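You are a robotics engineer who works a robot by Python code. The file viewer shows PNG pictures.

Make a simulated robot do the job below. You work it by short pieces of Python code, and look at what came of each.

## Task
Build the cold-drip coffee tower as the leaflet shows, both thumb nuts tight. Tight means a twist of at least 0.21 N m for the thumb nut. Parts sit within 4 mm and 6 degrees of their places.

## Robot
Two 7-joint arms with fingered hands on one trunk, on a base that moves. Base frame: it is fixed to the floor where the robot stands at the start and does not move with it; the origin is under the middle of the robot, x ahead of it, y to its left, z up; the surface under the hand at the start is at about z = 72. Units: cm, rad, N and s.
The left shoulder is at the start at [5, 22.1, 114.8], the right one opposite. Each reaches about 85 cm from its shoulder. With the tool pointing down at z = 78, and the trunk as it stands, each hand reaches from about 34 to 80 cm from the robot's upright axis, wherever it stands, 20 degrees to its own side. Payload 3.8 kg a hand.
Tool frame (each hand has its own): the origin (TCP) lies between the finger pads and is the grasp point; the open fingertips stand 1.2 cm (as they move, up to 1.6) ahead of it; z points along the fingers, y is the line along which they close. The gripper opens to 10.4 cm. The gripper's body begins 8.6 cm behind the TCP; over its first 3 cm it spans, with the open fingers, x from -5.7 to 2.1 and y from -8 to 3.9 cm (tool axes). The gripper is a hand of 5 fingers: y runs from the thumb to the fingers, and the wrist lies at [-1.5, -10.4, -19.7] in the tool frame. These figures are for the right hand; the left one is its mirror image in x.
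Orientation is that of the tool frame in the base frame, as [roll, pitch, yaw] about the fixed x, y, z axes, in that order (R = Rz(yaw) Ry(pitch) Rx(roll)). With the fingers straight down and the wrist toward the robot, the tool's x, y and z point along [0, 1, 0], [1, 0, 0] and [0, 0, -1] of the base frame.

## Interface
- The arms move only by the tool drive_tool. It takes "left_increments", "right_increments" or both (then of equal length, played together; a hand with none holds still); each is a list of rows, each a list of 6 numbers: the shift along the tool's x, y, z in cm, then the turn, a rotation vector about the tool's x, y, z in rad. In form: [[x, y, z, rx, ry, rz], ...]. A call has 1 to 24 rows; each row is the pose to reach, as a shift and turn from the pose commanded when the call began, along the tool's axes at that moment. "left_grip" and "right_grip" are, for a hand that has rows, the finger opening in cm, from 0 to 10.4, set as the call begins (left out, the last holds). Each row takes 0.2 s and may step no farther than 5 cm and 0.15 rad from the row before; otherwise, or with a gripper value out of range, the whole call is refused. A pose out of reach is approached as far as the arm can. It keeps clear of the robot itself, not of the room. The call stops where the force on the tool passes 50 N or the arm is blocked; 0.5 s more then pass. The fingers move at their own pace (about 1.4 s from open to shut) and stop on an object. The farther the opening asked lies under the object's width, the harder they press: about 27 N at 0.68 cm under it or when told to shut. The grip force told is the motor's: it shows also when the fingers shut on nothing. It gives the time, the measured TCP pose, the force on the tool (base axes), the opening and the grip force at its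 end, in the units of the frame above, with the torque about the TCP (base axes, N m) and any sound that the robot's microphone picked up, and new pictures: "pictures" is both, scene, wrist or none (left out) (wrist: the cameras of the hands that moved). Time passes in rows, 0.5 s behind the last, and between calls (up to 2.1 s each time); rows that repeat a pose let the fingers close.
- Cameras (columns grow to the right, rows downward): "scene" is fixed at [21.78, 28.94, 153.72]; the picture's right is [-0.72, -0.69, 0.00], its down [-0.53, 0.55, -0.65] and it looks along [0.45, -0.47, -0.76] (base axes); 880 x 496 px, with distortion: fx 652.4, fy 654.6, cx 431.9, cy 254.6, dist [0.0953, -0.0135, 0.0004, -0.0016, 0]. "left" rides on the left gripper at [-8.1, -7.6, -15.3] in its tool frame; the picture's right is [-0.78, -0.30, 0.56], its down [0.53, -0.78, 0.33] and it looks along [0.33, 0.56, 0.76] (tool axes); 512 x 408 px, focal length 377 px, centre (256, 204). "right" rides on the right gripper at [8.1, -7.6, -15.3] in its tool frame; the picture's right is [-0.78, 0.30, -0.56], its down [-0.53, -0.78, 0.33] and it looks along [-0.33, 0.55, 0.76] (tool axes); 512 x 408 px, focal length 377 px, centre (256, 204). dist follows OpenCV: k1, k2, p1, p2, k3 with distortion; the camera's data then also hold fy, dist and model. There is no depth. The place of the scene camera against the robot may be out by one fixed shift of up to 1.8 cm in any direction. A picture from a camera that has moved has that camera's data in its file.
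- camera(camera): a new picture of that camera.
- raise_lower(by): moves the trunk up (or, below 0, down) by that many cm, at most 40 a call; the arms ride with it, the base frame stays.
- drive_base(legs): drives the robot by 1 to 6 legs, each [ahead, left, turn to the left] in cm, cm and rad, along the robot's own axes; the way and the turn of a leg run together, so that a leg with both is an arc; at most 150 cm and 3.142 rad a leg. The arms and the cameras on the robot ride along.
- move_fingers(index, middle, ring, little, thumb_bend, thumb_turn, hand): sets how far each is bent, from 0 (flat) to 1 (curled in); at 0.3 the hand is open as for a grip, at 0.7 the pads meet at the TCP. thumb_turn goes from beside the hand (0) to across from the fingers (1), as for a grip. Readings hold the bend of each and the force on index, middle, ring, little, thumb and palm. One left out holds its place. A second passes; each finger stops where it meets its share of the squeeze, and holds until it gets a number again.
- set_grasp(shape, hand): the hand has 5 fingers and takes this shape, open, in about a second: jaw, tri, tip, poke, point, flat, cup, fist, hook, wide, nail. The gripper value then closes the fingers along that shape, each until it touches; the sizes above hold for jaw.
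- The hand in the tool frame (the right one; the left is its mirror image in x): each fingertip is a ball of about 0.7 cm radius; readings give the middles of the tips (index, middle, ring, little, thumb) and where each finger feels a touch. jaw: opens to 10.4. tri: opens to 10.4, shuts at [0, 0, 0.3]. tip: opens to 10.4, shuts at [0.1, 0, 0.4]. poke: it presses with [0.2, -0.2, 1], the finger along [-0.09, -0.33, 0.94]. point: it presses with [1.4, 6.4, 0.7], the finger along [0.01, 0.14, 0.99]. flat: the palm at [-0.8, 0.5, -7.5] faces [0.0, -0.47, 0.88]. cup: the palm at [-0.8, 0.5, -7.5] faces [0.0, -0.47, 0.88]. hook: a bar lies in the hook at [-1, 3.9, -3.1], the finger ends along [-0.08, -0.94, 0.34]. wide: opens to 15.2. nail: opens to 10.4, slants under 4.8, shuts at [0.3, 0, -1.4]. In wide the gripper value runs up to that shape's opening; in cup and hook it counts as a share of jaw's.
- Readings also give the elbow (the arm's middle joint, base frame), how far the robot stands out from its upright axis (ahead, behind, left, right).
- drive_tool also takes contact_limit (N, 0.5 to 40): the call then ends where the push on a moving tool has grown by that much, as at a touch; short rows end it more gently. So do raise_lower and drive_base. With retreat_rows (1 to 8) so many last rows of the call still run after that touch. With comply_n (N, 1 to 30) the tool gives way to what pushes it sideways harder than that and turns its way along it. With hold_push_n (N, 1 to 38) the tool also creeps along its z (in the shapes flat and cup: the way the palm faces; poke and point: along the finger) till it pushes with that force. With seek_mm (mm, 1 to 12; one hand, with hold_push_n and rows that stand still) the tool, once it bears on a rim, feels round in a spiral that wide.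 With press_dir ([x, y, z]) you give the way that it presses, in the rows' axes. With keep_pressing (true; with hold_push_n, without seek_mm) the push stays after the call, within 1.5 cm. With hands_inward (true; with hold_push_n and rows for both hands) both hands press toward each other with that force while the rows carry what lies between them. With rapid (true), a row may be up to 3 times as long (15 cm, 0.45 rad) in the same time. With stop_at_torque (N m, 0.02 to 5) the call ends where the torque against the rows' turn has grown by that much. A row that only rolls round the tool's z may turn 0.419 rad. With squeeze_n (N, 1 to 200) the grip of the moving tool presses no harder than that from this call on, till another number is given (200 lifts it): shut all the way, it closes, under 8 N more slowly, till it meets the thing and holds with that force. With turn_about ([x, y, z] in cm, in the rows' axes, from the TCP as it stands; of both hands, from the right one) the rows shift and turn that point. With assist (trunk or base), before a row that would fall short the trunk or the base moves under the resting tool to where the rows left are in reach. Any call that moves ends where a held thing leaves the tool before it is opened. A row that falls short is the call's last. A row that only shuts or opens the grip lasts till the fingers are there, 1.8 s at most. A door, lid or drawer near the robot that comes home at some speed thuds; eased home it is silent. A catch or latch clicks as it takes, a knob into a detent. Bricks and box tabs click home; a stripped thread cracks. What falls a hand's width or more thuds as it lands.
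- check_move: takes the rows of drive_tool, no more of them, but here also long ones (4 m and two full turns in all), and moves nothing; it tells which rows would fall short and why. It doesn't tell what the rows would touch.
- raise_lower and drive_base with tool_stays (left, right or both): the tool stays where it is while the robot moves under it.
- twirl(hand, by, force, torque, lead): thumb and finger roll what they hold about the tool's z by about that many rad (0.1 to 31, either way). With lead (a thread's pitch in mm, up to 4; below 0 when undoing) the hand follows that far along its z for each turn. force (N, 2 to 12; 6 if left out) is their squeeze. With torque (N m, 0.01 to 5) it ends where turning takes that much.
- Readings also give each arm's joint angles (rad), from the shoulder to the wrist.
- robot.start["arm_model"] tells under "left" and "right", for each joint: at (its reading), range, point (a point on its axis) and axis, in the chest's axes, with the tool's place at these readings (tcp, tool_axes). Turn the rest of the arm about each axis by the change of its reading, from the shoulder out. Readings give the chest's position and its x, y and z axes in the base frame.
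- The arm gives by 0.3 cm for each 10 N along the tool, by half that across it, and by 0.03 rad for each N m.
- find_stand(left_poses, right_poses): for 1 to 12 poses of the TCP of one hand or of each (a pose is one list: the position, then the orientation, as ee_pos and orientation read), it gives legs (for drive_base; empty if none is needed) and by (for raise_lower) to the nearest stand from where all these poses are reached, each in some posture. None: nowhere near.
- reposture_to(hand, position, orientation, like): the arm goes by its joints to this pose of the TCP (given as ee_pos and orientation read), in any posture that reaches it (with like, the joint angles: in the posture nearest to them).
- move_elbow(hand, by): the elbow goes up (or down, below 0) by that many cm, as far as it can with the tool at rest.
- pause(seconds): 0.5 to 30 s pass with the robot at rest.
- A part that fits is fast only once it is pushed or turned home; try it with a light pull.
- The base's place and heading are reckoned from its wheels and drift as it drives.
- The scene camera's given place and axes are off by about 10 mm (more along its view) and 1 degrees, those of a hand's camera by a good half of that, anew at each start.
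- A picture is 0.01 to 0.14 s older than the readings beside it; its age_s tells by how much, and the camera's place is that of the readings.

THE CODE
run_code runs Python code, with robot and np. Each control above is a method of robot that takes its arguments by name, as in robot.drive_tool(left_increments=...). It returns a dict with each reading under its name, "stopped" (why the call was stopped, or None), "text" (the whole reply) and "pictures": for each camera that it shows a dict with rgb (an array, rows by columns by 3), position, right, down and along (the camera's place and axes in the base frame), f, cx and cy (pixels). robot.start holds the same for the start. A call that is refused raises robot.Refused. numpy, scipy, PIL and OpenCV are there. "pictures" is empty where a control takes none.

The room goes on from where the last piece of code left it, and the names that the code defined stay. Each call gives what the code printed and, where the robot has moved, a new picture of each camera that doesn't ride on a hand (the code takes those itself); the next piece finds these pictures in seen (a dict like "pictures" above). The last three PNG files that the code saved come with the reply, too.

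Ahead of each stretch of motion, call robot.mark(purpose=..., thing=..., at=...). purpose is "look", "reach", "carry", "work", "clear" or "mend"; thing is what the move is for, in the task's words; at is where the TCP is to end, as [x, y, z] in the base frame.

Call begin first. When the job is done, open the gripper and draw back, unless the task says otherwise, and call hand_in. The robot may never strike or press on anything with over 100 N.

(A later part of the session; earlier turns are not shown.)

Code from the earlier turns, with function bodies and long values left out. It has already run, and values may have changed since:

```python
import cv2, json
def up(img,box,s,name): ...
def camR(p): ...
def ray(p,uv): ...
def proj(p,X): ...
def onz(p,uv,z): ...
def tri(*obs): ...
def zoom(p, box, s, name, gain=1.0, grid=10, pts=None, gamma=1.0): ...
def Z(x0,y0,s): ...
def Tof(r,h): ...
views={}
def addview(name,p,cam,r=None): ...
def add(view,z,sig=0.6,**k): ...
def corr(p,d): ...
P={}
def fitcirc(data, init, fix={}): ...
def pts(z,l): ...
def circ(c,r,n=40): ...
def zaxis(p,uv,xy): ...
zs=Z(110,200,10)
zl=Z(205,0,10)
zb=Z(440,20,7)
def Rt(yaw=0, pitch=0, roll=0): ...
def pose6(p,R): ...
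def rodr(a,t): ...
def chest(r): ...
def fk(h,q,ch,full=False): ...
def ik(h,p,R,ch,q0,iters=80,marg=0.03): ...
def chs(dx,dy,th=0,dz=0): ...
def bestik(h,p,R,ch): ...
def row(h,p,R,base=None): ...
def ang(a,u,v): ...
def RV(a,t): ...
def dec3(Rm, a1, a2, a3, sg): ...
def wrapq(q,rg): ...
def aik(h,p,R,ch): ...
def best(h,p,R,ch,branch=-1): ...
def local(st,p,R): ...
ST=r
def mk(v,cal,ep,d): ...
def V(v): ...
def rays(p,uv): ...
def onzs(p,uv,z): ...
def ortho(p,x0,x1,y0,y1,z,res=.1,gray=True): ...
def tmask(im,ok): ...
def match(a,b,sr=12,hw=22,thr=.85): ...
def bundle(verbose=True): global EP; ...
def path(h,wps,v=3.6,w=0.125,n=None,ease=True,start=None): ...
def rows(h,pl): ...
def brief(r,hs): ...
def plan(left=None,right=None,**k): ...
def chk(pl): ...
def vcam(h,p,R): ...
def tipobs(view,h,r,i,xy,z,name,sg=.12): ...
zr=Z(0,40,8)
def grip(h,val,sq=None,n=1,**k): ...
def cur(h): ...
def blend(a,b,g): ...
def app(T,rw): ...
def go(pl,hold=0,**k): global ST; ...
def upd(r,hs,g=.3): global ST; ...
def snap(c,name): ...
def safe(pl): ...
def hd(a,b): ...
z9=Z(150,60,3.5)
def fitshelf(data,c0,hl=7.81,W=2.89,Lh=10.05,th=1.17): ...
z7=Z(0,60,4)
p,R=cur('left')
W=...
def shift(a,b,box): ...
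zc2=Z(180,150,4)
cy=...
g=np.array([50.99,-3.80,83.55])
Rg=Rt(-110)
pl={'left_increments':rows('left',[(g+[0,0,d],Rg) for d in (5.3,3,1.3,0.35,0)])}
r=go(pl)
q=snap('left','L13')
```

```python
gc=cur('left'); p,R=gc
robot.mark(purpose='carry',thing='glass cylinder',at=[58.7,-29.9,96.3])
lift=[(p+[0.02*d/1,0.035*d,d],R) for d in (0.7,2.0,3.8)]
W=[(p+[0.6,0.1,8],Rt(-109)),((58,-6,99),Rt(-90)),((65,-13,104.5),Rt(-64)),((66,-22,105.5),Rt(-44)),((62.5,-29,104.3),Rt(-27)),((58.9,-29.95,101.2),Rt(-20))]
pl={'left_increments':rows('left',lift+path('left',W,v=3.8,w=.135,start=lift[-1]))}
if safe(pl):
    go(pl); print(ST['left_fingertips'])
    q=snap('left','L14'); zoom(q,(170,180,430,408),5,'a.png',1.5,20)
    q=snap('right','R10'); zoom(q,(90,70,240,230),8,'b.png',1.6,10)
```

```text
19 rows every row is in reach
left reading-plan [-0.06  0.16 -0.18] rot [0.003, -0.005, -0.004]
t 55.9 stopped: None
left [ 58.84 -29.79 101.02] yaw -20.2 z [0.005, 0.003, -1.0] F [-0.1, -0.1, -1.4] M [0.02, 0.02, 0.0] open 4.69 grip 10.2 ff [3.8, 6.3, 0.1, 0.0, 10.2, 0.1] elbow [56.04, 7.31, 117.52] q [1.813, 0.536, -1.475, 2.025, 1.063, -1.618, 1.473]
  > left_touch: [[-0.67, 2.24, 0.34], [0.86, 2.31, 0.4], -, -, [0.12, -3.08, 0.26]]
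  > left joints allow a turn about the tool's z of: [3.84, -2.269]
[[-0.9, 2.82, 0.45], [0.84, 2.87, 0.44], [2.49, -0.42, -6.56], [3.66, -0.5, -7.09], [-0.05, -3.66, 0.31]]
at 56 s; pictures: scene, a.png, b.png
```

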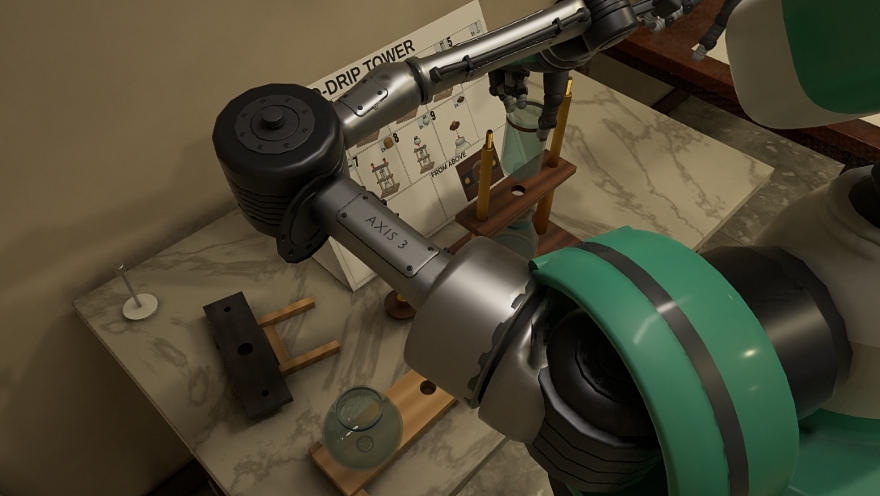

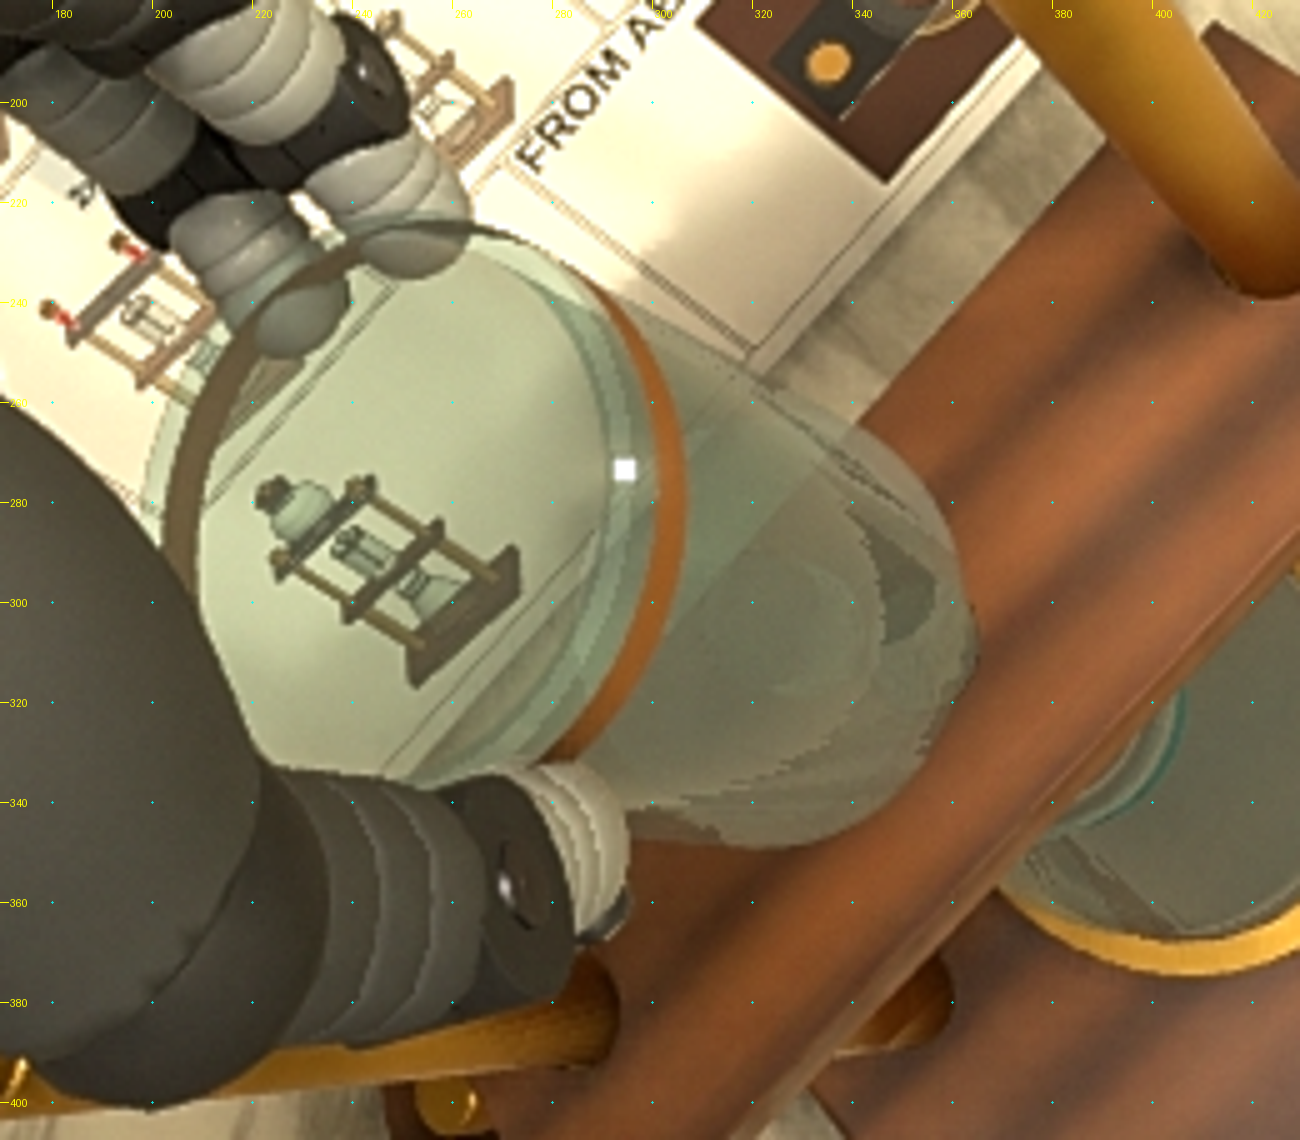

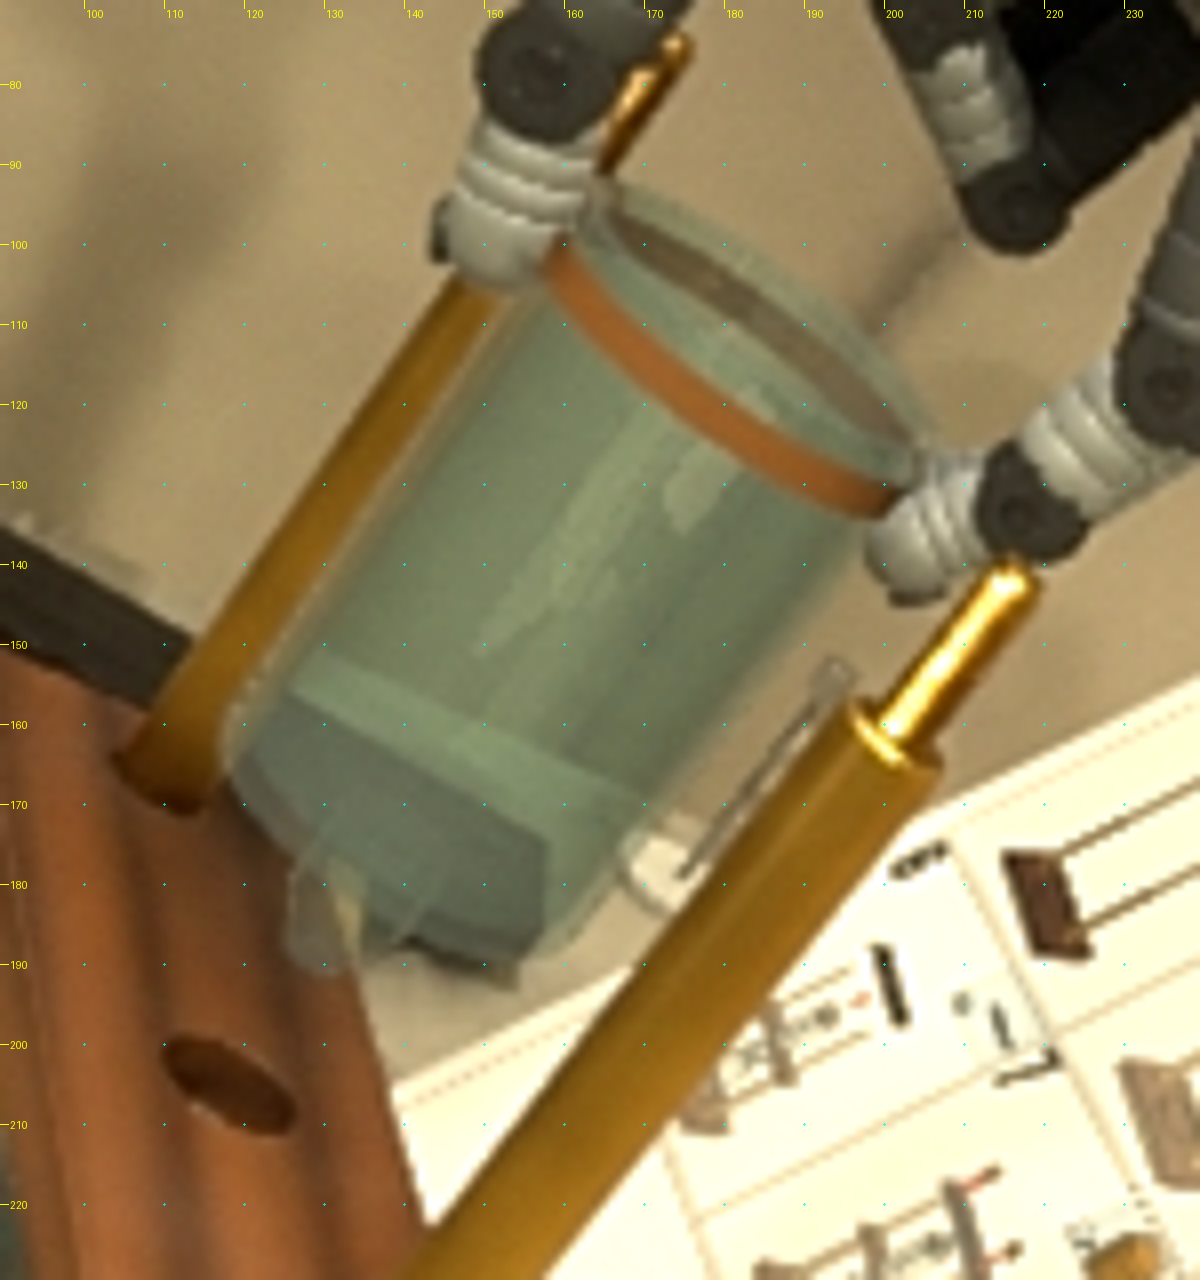

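```python
z14=Z(170,180,5);z10=Z(90,70,8)
b=fitcirc([(V('L14'),pts(z14,[(180,540),(205,415),(280,295),(400,228),(500,235),(600,295),(660,410),(672,520),(645,640),(575,745)])),(V('R10'),pts(z10,[(562,270),(620,350),(720,430),(820,485),(880,500),(880,425),(780,330),(680,255)]))],[58.7,-30,101,2.9]);print('band',b)
f=fitcirc([(V('L14'),pts(z14,[(890,450),(945,525),(975,630),(965,700),(920,780),(850,833),(770,848)])),(V('R10'),pts(z10,[(218,750),(235,800),(290,865),(420,935),(500,960),(570,940)]))],[58.7,-30,93,2.8]);print('foot',f)
print('foot z fixed',fitcirc([(V('L14'),pts(z14,[(890,450),(945,525),(975,630),(965,700),(920,780),(850,833),(770,848)]))],[58.7,-30,93,2.8],{2:b[0][2]-8.13,3:2.77}))
hR=onz(V('R10'),z10(229,1086),88.0); print('hole R10',hR)
o,d=ray(V('R10'),z10(322,955)); print('stem tip ray',[o+d*(zz-o[2])/d[2] for zz in (90.3,90.6,90.9,91.2)])
q=V('L14'); print('post feet on shelf', onz(q,z14(1272,222),88.0),onz(q,z14(565,1010),88.0))
s=snap('scene','S2'); zoom(s,(490,90,570,210),10,'a.png',1.8,10)
print(cur('left')[0])
```

```text
band (array([ 58.54, -29.53, 101.15,   3.04]), 0.189)
foot (array([ 58.51, -29.69,  92.92,   2.72]), 0.081)
foot z fixed (array([ 58.56, -29.69,  93.02,   2.77]), 0.023)
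hole R10 [ 58.82 -29.54  88.  ]
stem tip ray [array([ 59.05, -29.05,  90.3 ]), array([ 58.76, -29.58,  90.6 ]), array([ 58.47, -30.11,  90.9 ]), array([ 58.18, -30.64,  91.2 ])]
post feet on shelf [ 58.79 -38.13  88.  ] [ 58.94 -22.01  88.  ]
[ 58.87 -29.86 101.1 ]
at 56 s; pictures: a.png
```

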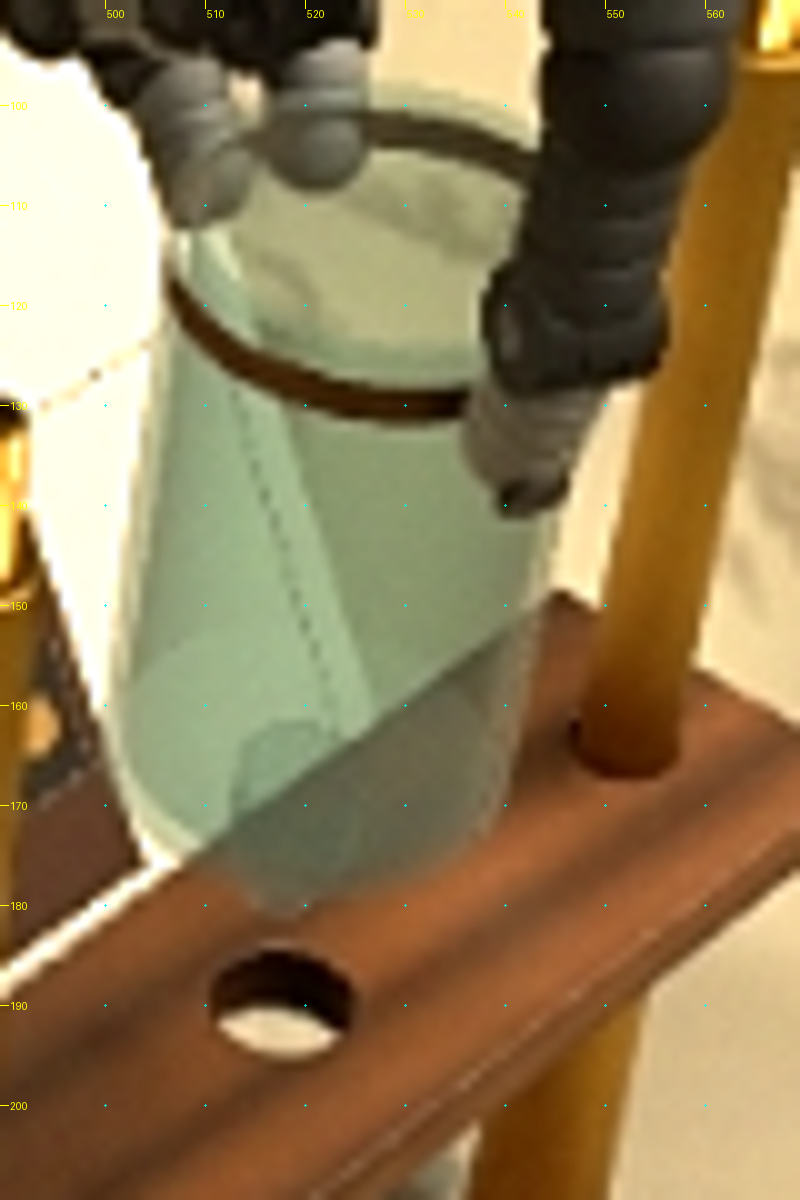

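```python
p,R=cur('left')
t=p+[0.04,-0.2,0]
pl={'left_increments':rows('left',[((t[0],t[1],v),R) for v in (100,98.6,97.5,96.8,96.4,96.1,95.8,95.6)])}
go(pl,contact_limit=3.5)
q=snap('left','L15'); zoom(q,(170,150,480,408),4,'a.png',1.5,20)
q=snap('right','R11'); zoom(q,(70,90,240,260),7,'b.png',1.6,10)
```

```text
left reading-plan [ 0.05 -0.03  0.85] rot [0.001, 0.002, -0.001]
t 58.7 stopped: stopped in row 7 (left hand): the force on the tool changed by as much as was asked; the commanded pose now lies on the row's line, as far along as the tool got
left [ 58.96 -30.09  96.45] yaw -20.2 z [0.0, 0.003, -1.0] F [0.7, 0.5, -0.3] M [0.0, -0.01, 0.0] open 4.74 grip 10.2 ff [4.3, 6.3, 0.0, 0.0, 10.4, 0.0] elbow [56.49, 6.9, 115.28] q [1.733, 0.531, -1.546, 2.028, 0.956, -1.56, 1.513]
  > left_touch: [[-0.62, 2.27, 0.42], [0.79, 2.26, 0.27], -, -, [0.07, -3.2, 0.34]]
  > left joints allow a turn about the tool's z of: [4.014, -2.094]
  > stopped in row 7 (left hand): the force on the tool changed by as much as was asked; the commanded pose now lies on the row's line, as far along as the tool got
at 59 s; pictures: scene, a.png, b.png
```

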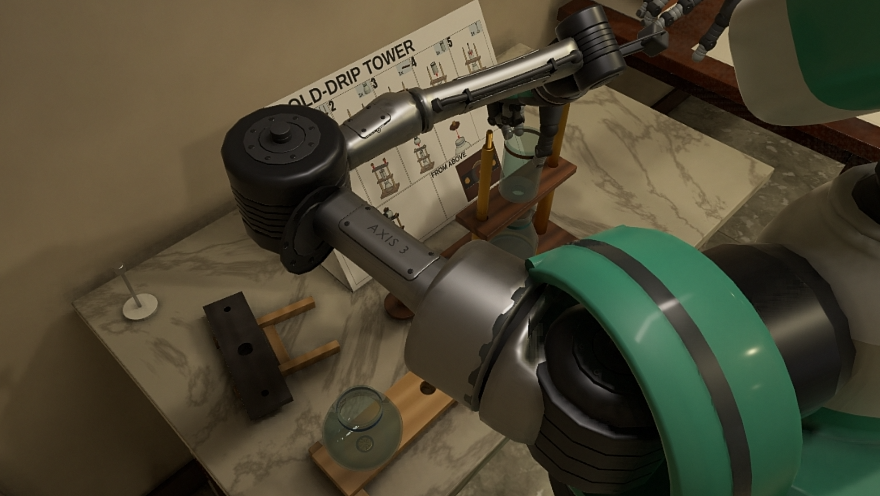

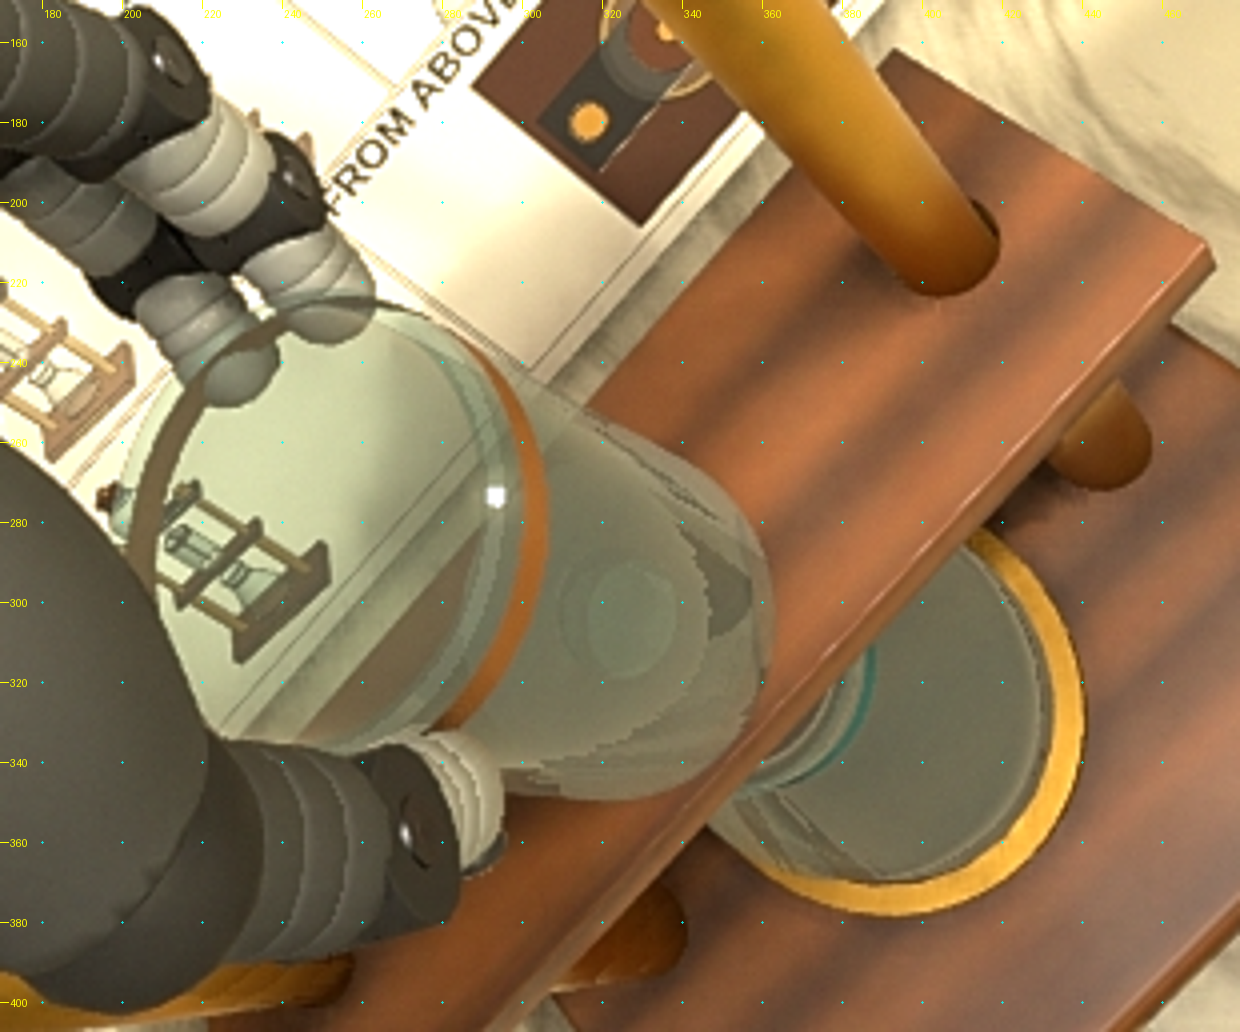

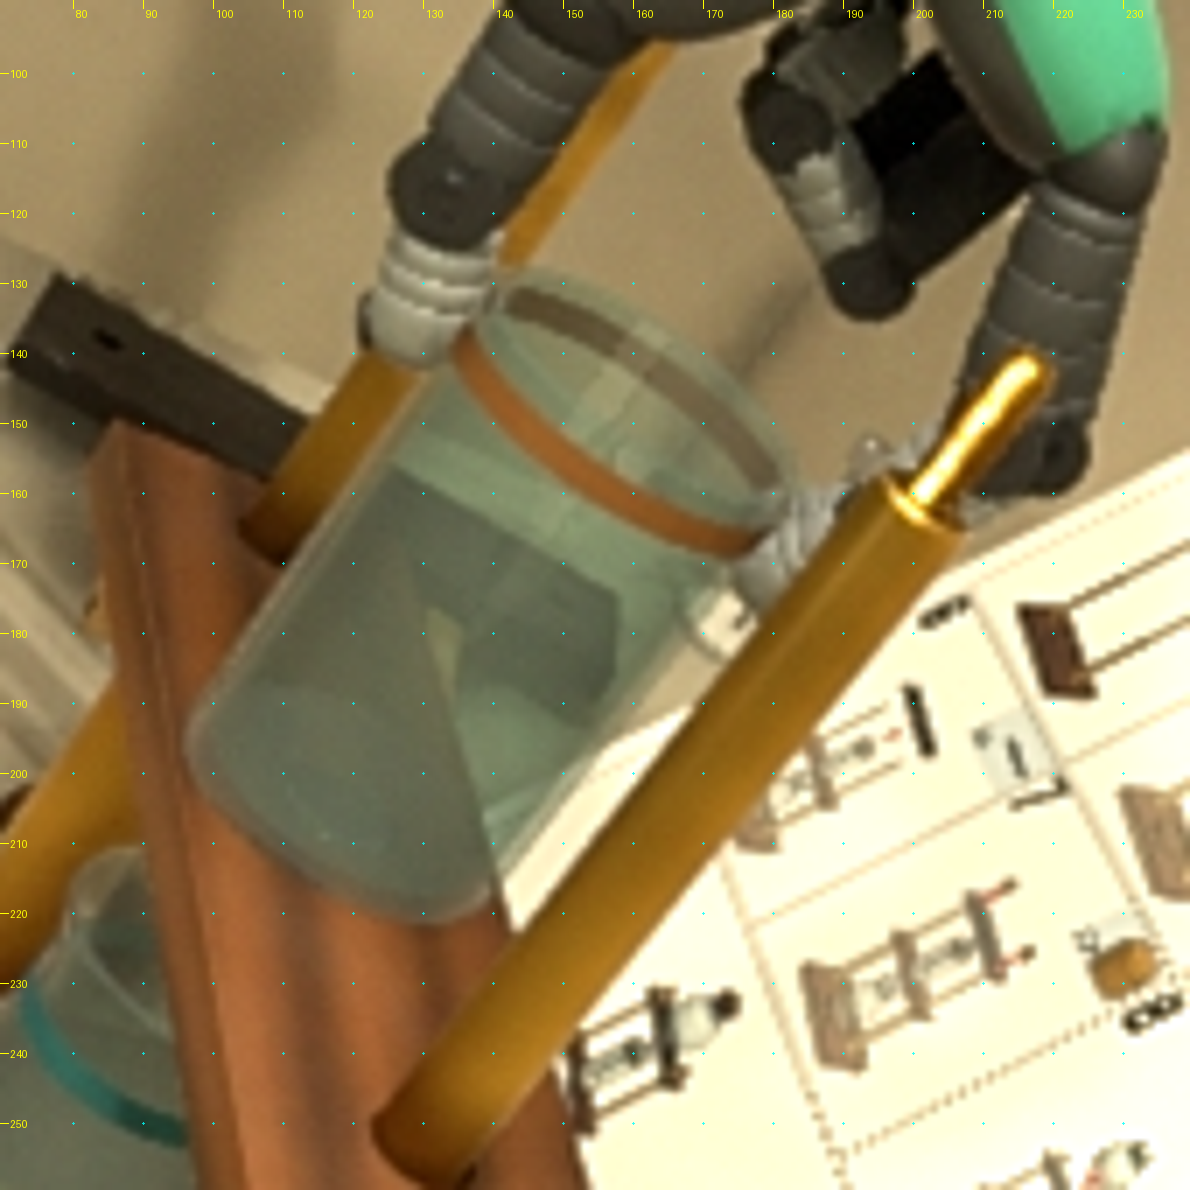

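```python
p,R=cur('left')
robot.mark(purpose='reach',thing='filter',at=[92.3,14.6,81.5])
W=[(p+[0,0,4],R),((60.5,-28,106),R),((65,-19,107.3),Rt(-18)),((78,0,101),Rt(-14)),((88,12.5,92),Rt(-10)),((91,14.6,87.5),Rt(-10))]
pl=plan(left=W,v=4.4,w=.14); pl['left_increments']=[[0]*6]*2+pl['left_increments']
if safe(pl):
    go(pl,left_grip=7.3); print(ST['left_fingertips'])
    q=snap('left','L16'); zoom(q,(220,200,420,380),6,'a.png',1.5,10,pts=proj(q,[P['fd'],P['fd']+[0,0,9.4]]))
    q=snap('right','R12'); zoom(q,(70,90,240,260),7,'b.png',1.6,10)
    s=snap('scene','S3'); zoom(s,(490,110,570,210),10,'c.png',1.8,10)
```

```text
20 rows every row is in reach
left reading-plan [-0.41 -0.13  0.02] rot [-0.001, -0.002, -0.001]
t 64.2 stopped: None
left [90.59 14.47 87.52] yaw -10.1 z [0.002, -0.001, -1.0] F [0.3, 1.1, -0.6] M [0.01, 0.01, 0.02] open 7.3 grip 0.0 ff [0.0, 0.0, 0.1, 0.0, 0.0, 0.0] elbow [48.98, 25.05, 111.81] q [1.435, 1.194, -1.412, 1.133, 1.414, -0.796, 0.18]
  > left joints allow a turn about the tool's z of: [0.698, -1.571]
[[-0.86, 4.3, 0.39], [0.84, 4.42, 0.35], [2.43, -0.69, -5.58], [3.74, -0.82, -6.19], [0.0, -4.53, 0.3]]
at 64 s; pictures: scene, a.png, b.png, c.png
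```

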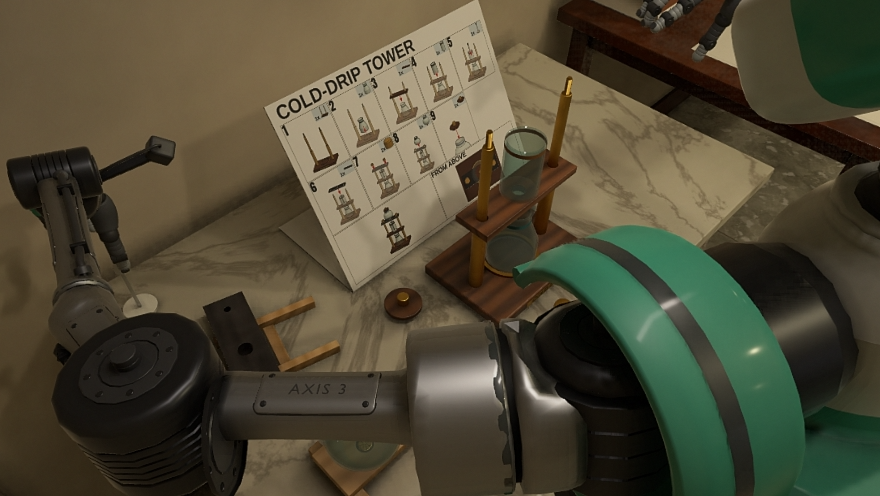

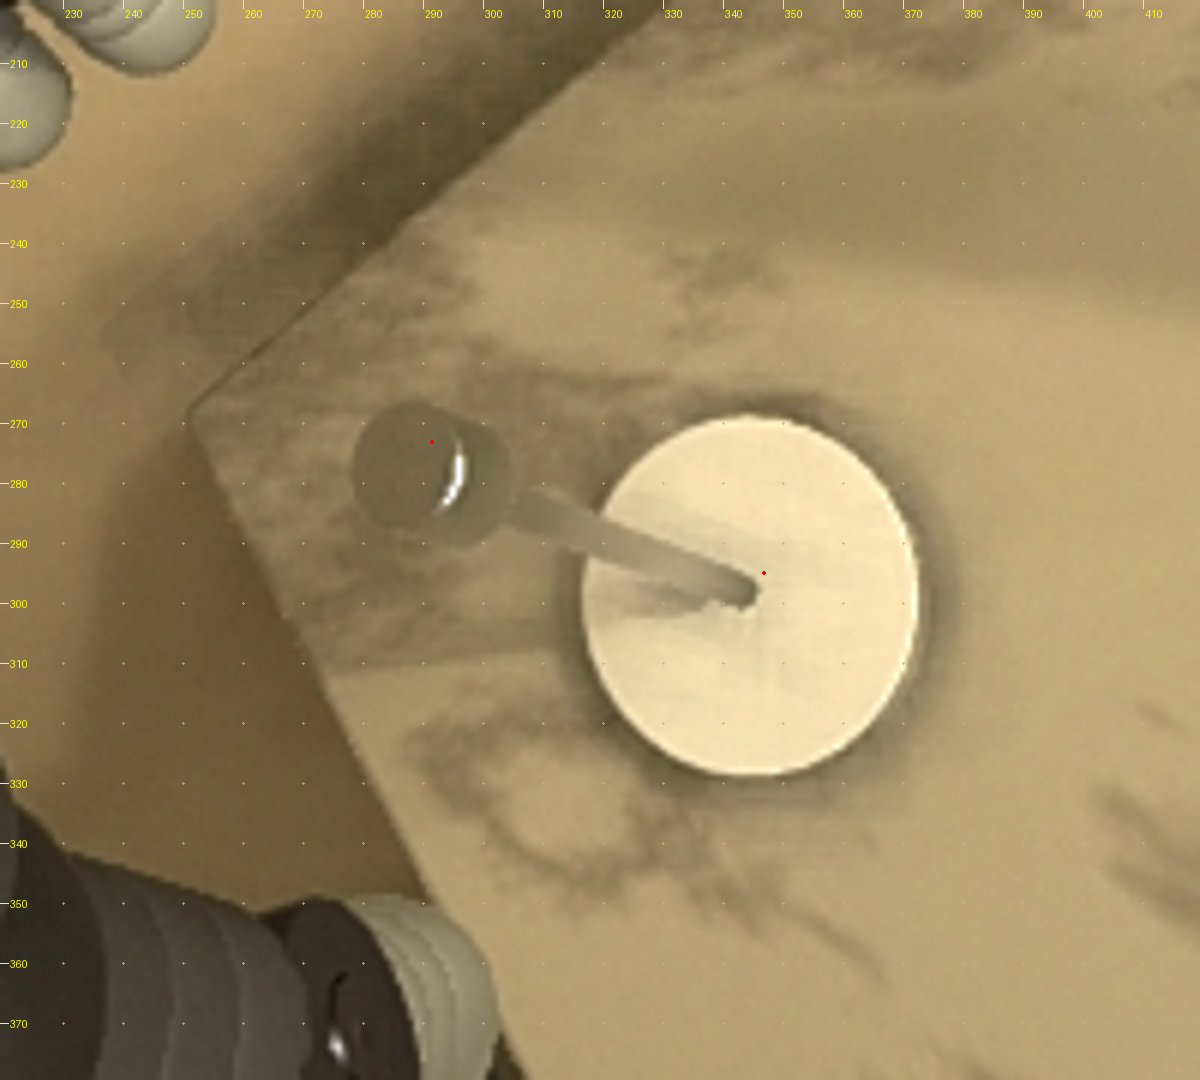

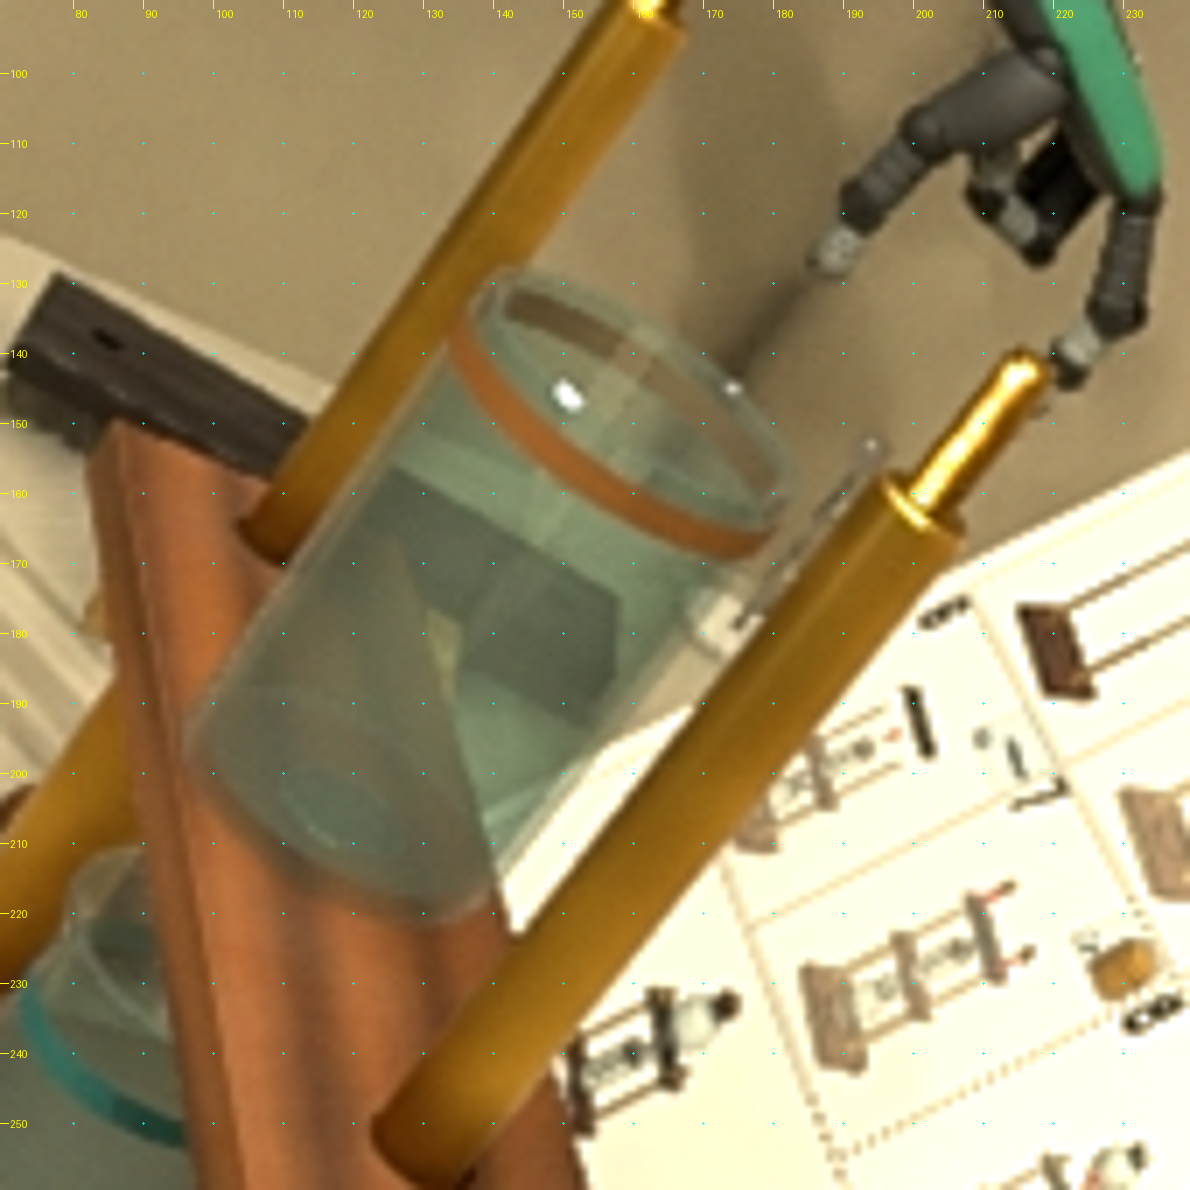

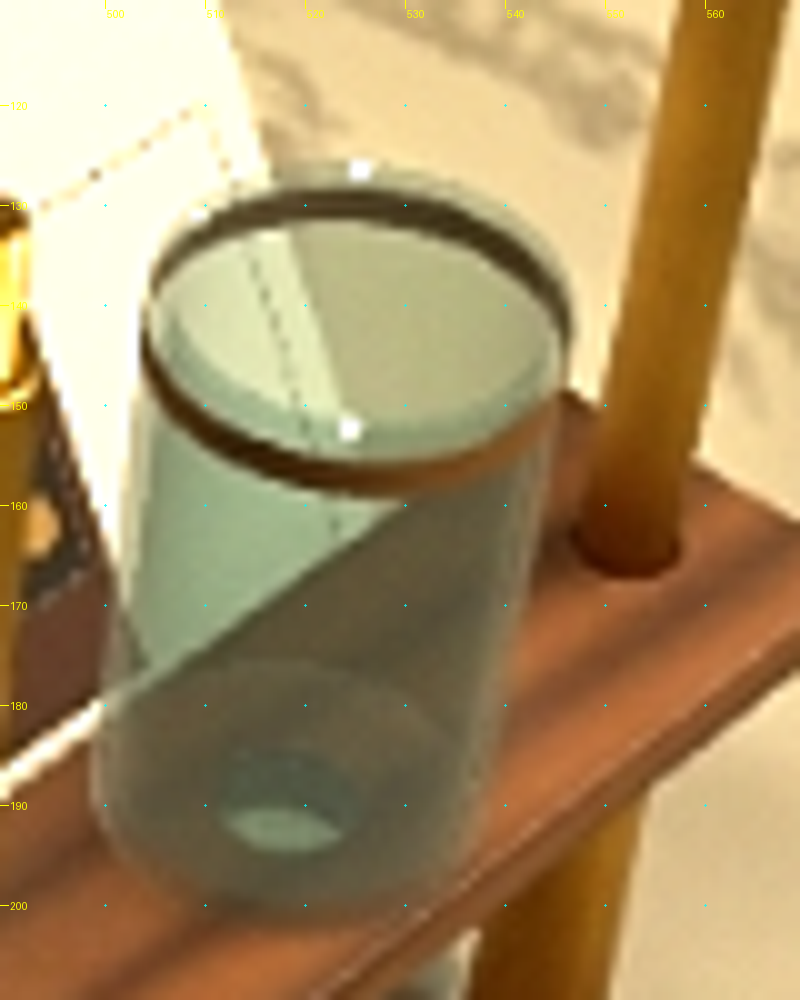

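```python
z16=Z(220,200,6); q=V('L16')
for zz in (72.35,72.45):
    d=fitcirc([(q,pts(z16,[(583,598),(630,470),(750,415),(870,470),(919,598),(870,725),(750,776),(630,722)]))],[92,14,zz,2.4],{2:zz});print('disc',d)
print('top',zaxis(q,z16(408,463),d[0][:2]),'knob bottom',zaxis(q,z16(460,485),d[0][:2]))
print(tri((q,z16(408,463)),(V('L0'),zl(160,322)),(V('S0'),zs(88,665))), tri((q,z16(745,594)),(V('L0'),Z(200,0,5)(269,340)),(V('S0'),Z(60,190,4)(321,465))))
print('knob r',np.linalg.norm(onz(q,z16(410,402),81.9)-onz(q,z16(408,463),81.9)))
z12=Z(70,90,7);zs3=Z(490,110,10)
cyT=fitcirc([(V('R12'),pts(z12,[(455,345),(490,405),(580,480),(670,533),(745,547),(765,470),(680,390),(590,335),(520,305)])),(V('S3'),pts(zs3,[(146,350),(190,420),(280,467),(390,482),(490,455),(550,405),(565,320),(510,250),(420,210),(320,203),(220,225),(160,275)]))],[58.7,-30,96,2.9]);print('cyl band on tower',cyT)
print(cur('left')[0])
```

```text
disc (array([92.42, 15.02, 72.35,  2.4 ]), 0.008)
disc (array([92.39, 15.  , 72.45,  2.39]), 0.008)
top (np.float64(81.82719571759363), np.float64(0.03760723427294731)) knob bottom (np.float64(80.6566649817727), np.float64(0.011513970701152683))
(array([92.23, 14.71, 81.87]), [0.25, 0.14, 0.17]) (array([92.25, 14.75, 72.59]), [0.22, 0.16, 0.08])
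knob r 0.6393037723165164
cyl band on tower (array([ 58.52, -29.98,  96.55,   2.9 ]), 0.115)
[90.77 14.53 87.51]
at 64 s; pictures: none, as the robot has not moved
```

```python
g=np.array([92.41,15.01,81.6]);Rg=Rt(-10)
pl={'left_increments':rows('left',[(g+np.array(d),Rg) for d in ((-1.1,-.3,5),(-.35,-.1,3.3),(0,0,1.7),(0,0,.6),(0,0,0))])}
r=go(pl,left_grip=3.2);print(r['left_fingertips'])
q=snap('left','L17'); zoom(q,(190,190,390,370),6,'a.png',1.5,10,pts=proj(q,[cur('left')[0]+[0,0,.25],cur('left')[0]+[0,0,-9.25]]))
```

```text
left reading-plan [ 0.06  0.08 -0.07] rot [-0.001, -0.002, -0.001]
t 65.7 stopped: None
left [92.47 15.09 81.53] yaw -10.1 z [0.002, -0.001, -1.0] F [0.7, -0.9, 0.2] M [-0.01, -0.01, 0.01] open 3.13 grip 0.1 ff [0.0, 0.0, 0.1, 0.0, 0.1, 0.0] elbow [50.65, 21.98, 109.7] q [1.37, 1.065, -1.466, 0.902, 1.538, -0.667, 0.042]
  > left joints allow a turn about the tool's z of: [0.349, -1.396]
[[-0.8, 2.36, 0.41], [0.74, 2.36, 0.36], [2.43, -0.69, -5.58], [3.74, -0.82, -6.19], [-0.01, -2.37, 0.32]]
at 66 s; pictures: scene, a.png
```

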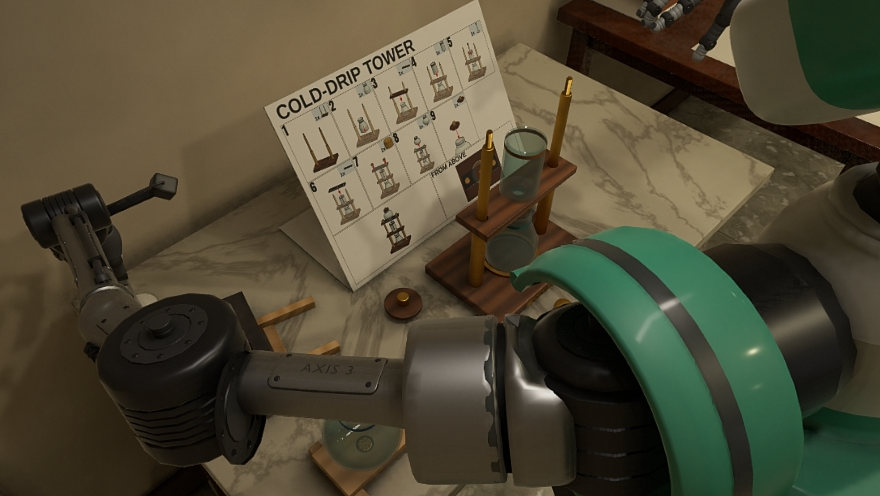

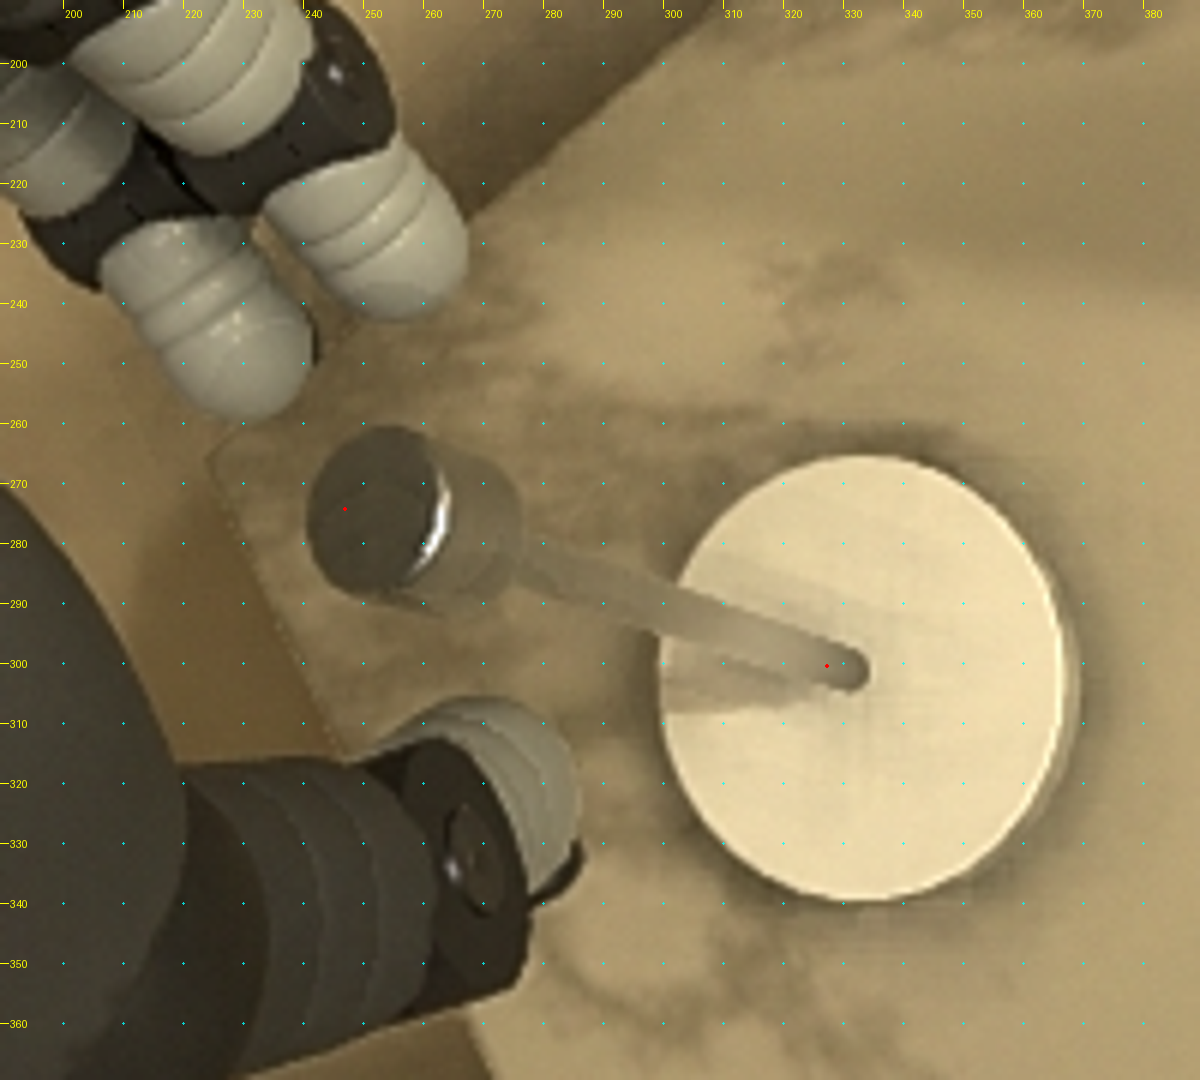

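```python
z17=Z(190,190,6); q=V('L17')
d=fitcirc([(q,pts(z17,[(660,675),(715,520),(865,455),(1000,515),(1064,675),(1010,835),(860,900),(720,835)]))],[92,14,72.4,2.4],{3:2.41});print('disc',d)
d=fitcirc([(q,pts(z17,[(660,675),(715,520),(865,455),(1000,515),(1064,675),(1010,835),(860,900),(720,835)]))],[92,14,72.4,2.4],{2:72.4});print('disc',d)
print('top',zaxis(q,z17(378,513),d[0][:2]), onz(q,z17(378,513),81.8)); p,R=cur('left'); print(p, R.T@(d[0][:3]-p))
t=np.r_[d[0][:2],p[2]-0.08]
r=go({'left_increments':rows('left',[(t,R)]*2)})
r=grip('left',0,8)
q=snap('left','L18'); zoom(q,(190,190,390,370),6,'a.png',1.5,10)
```

```text
disc (array([92.18, 14.8 , 72.43,  2.41]), 0.018)
disc (array([92.19, 14.81, 72.4 ,  2.41]), 0.018)
top (np.float64(81.83301990152454), np.float64(0.012433260709150892)) [92.22 14.81 81.8 ]
[92.43 15.03 81.58] [-0.26 -0.2   9.18]
left reading-plan [ 0.1   0.04 -0.01] rot [-0.001, -0.004, -0.001]
t 66.3 stopped: None
left [92.29 14.85 81.49] yaw -10.1 z [0.004, -0.002, -1.0] F [-0.2, 0.8, -0.2] M [0.02, -0.03, 0.0] open 3.16 grip 0.1 ff [0.1, 0.0, 0.0, 0.0, 0.1, 0.1] elbow [50.48, 22.2, 109.42] q [1.372, 1.073, -1.471, 0.925, 1.522, -0.665, 0.066]
  > left joints allow a turn about the tool's z of: [0.524, -1.396]
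left reading-plan [ 0.08  0.04 -0.03] rot [-0.001, -0.001, -0.001]
t 67.8 stopped: None
left [92.3  14.86 81.47] yaw -10.1 z [0.002, -0.001, -1.0] F [-0.7, 0.0, 1.2] M [0.01, 0.01, 0.0] open 0.5 grip 8.1 ff [3.2, 2.4, 0.1, 0.1, 6.0, 0.0] elbow [50.48, 22.2, 109.42] q [1.372, 1.073, -1.471, 0.925, 1.522, -0.665, 0.066]
  > left_mean force: [-0.08, 0.09, 0.14]
  > left_touch: [[-0.61, 0.67, 0.43], [0.54, 0.58, 0.39], -, -, [0.02, -0.41, 0.33]]
  > right_mean force: [0.0, -0.11, -0.2]
  > left joints allow a turn about the tool's z of: [0.524, -1.396]
[[-0.87, 0.95, 0.44], [0.93, 0.91, 0.39], [2.48, -0.66, -5.88], [3.62, -0.84, -6.37], [-0.06, -1.13, 0.33]]
at 68 s; pictures: scene, a.png
```

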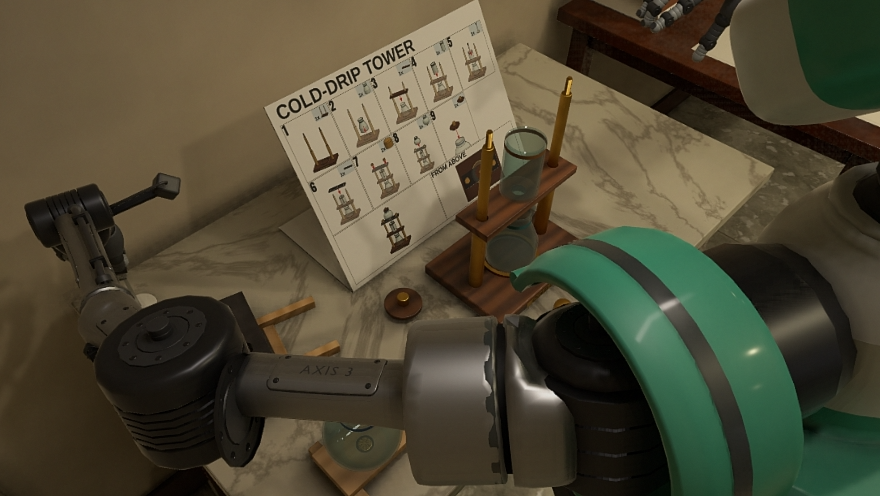

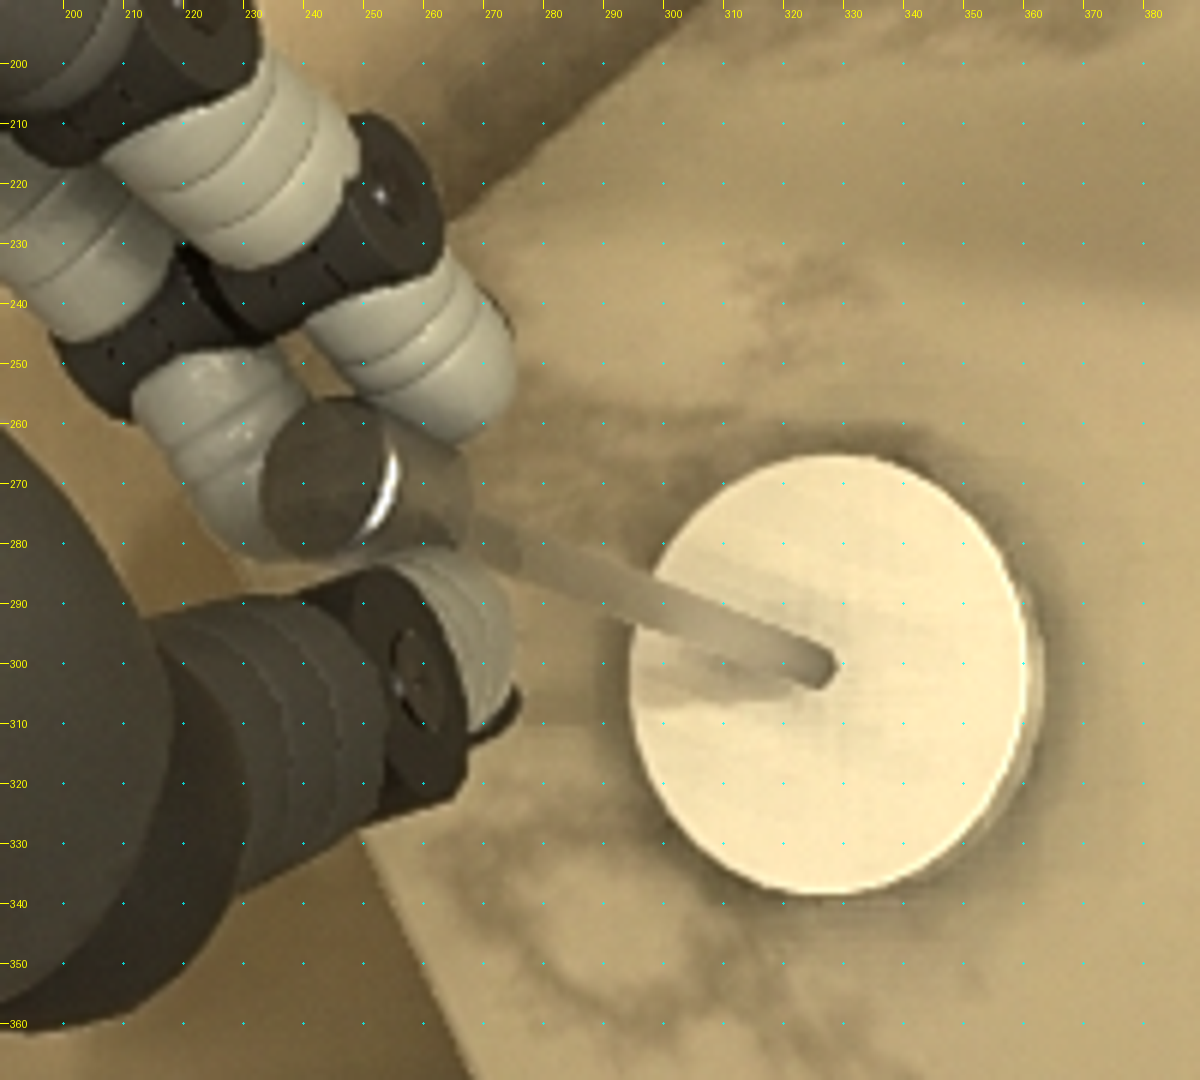

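```python
gf=cur('left');p,R=gf
robot.mark(purpose='carry',thing='filter',at=[58.6,-30,97.9])
W=[(p+[-0.8,-0.3,5],R),((81,3,102),Rt(-13)),((69,-12,109.5),Rt(-17)),((65,-23,110.3),Rt(-20)),((60.5,-29.4,109.8),Rt(-20)),((58.6,-30.0,107.9),Rt(-20))]
pl=plan(left=W,v=4.0)
if safe(pl):
    go(pl); print(ST['left_fingertips'])
    q=snap('left','L19'); zoom(q,(220,210,420,390),6,'a.png',1.2,10)
    q=snap('right','R13'); zoom(q,(110,40,250,190),8,'b.png',1.4,10)
    s=snap('scene','S4'); zoom(s,(490,60,570,180),10,'c.png',1.5,10)
```

```text
20 rows every row is in reach
left reading-plan [ 0.19 -0.07  0.26] rot [0.005, 0.003, 0.002]
t 72.3 stopped: None
left [ 58.79 -30.07 108.16] yaw -19.9 z [-0.003, 0.005, -1.0] F [0.0, 0.0, -1.0] M [0.04, 0.02, 0.0] open 0.64 grip 8.0 ff [7.2, 5.7, 0.1, 0.0, 7.2, 0.1] elbow [55.79, 6.56, 121.01] q [1.918, 0.499, -1.395, 1.941, 1.199, -1.686, 1.408]
  > left_touch: [[-0.64, 0.71, 0.41], [0.43, 0.63, 0.31], -, -, [-0.09, -0.47, 0.32]]
  > left joints allow a turn about the tool's z of: [3.142, -2.269]
[[-0.87, 0.95, 0.44], [0.81, 0.81, 0.31], [2.49, -0.51, -6.48], [3.73, -0.54, -7.07], [-0.03, -1.02, 0.28]]
at 72 s; pictures: scene, a.png, b.png, c.png
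```

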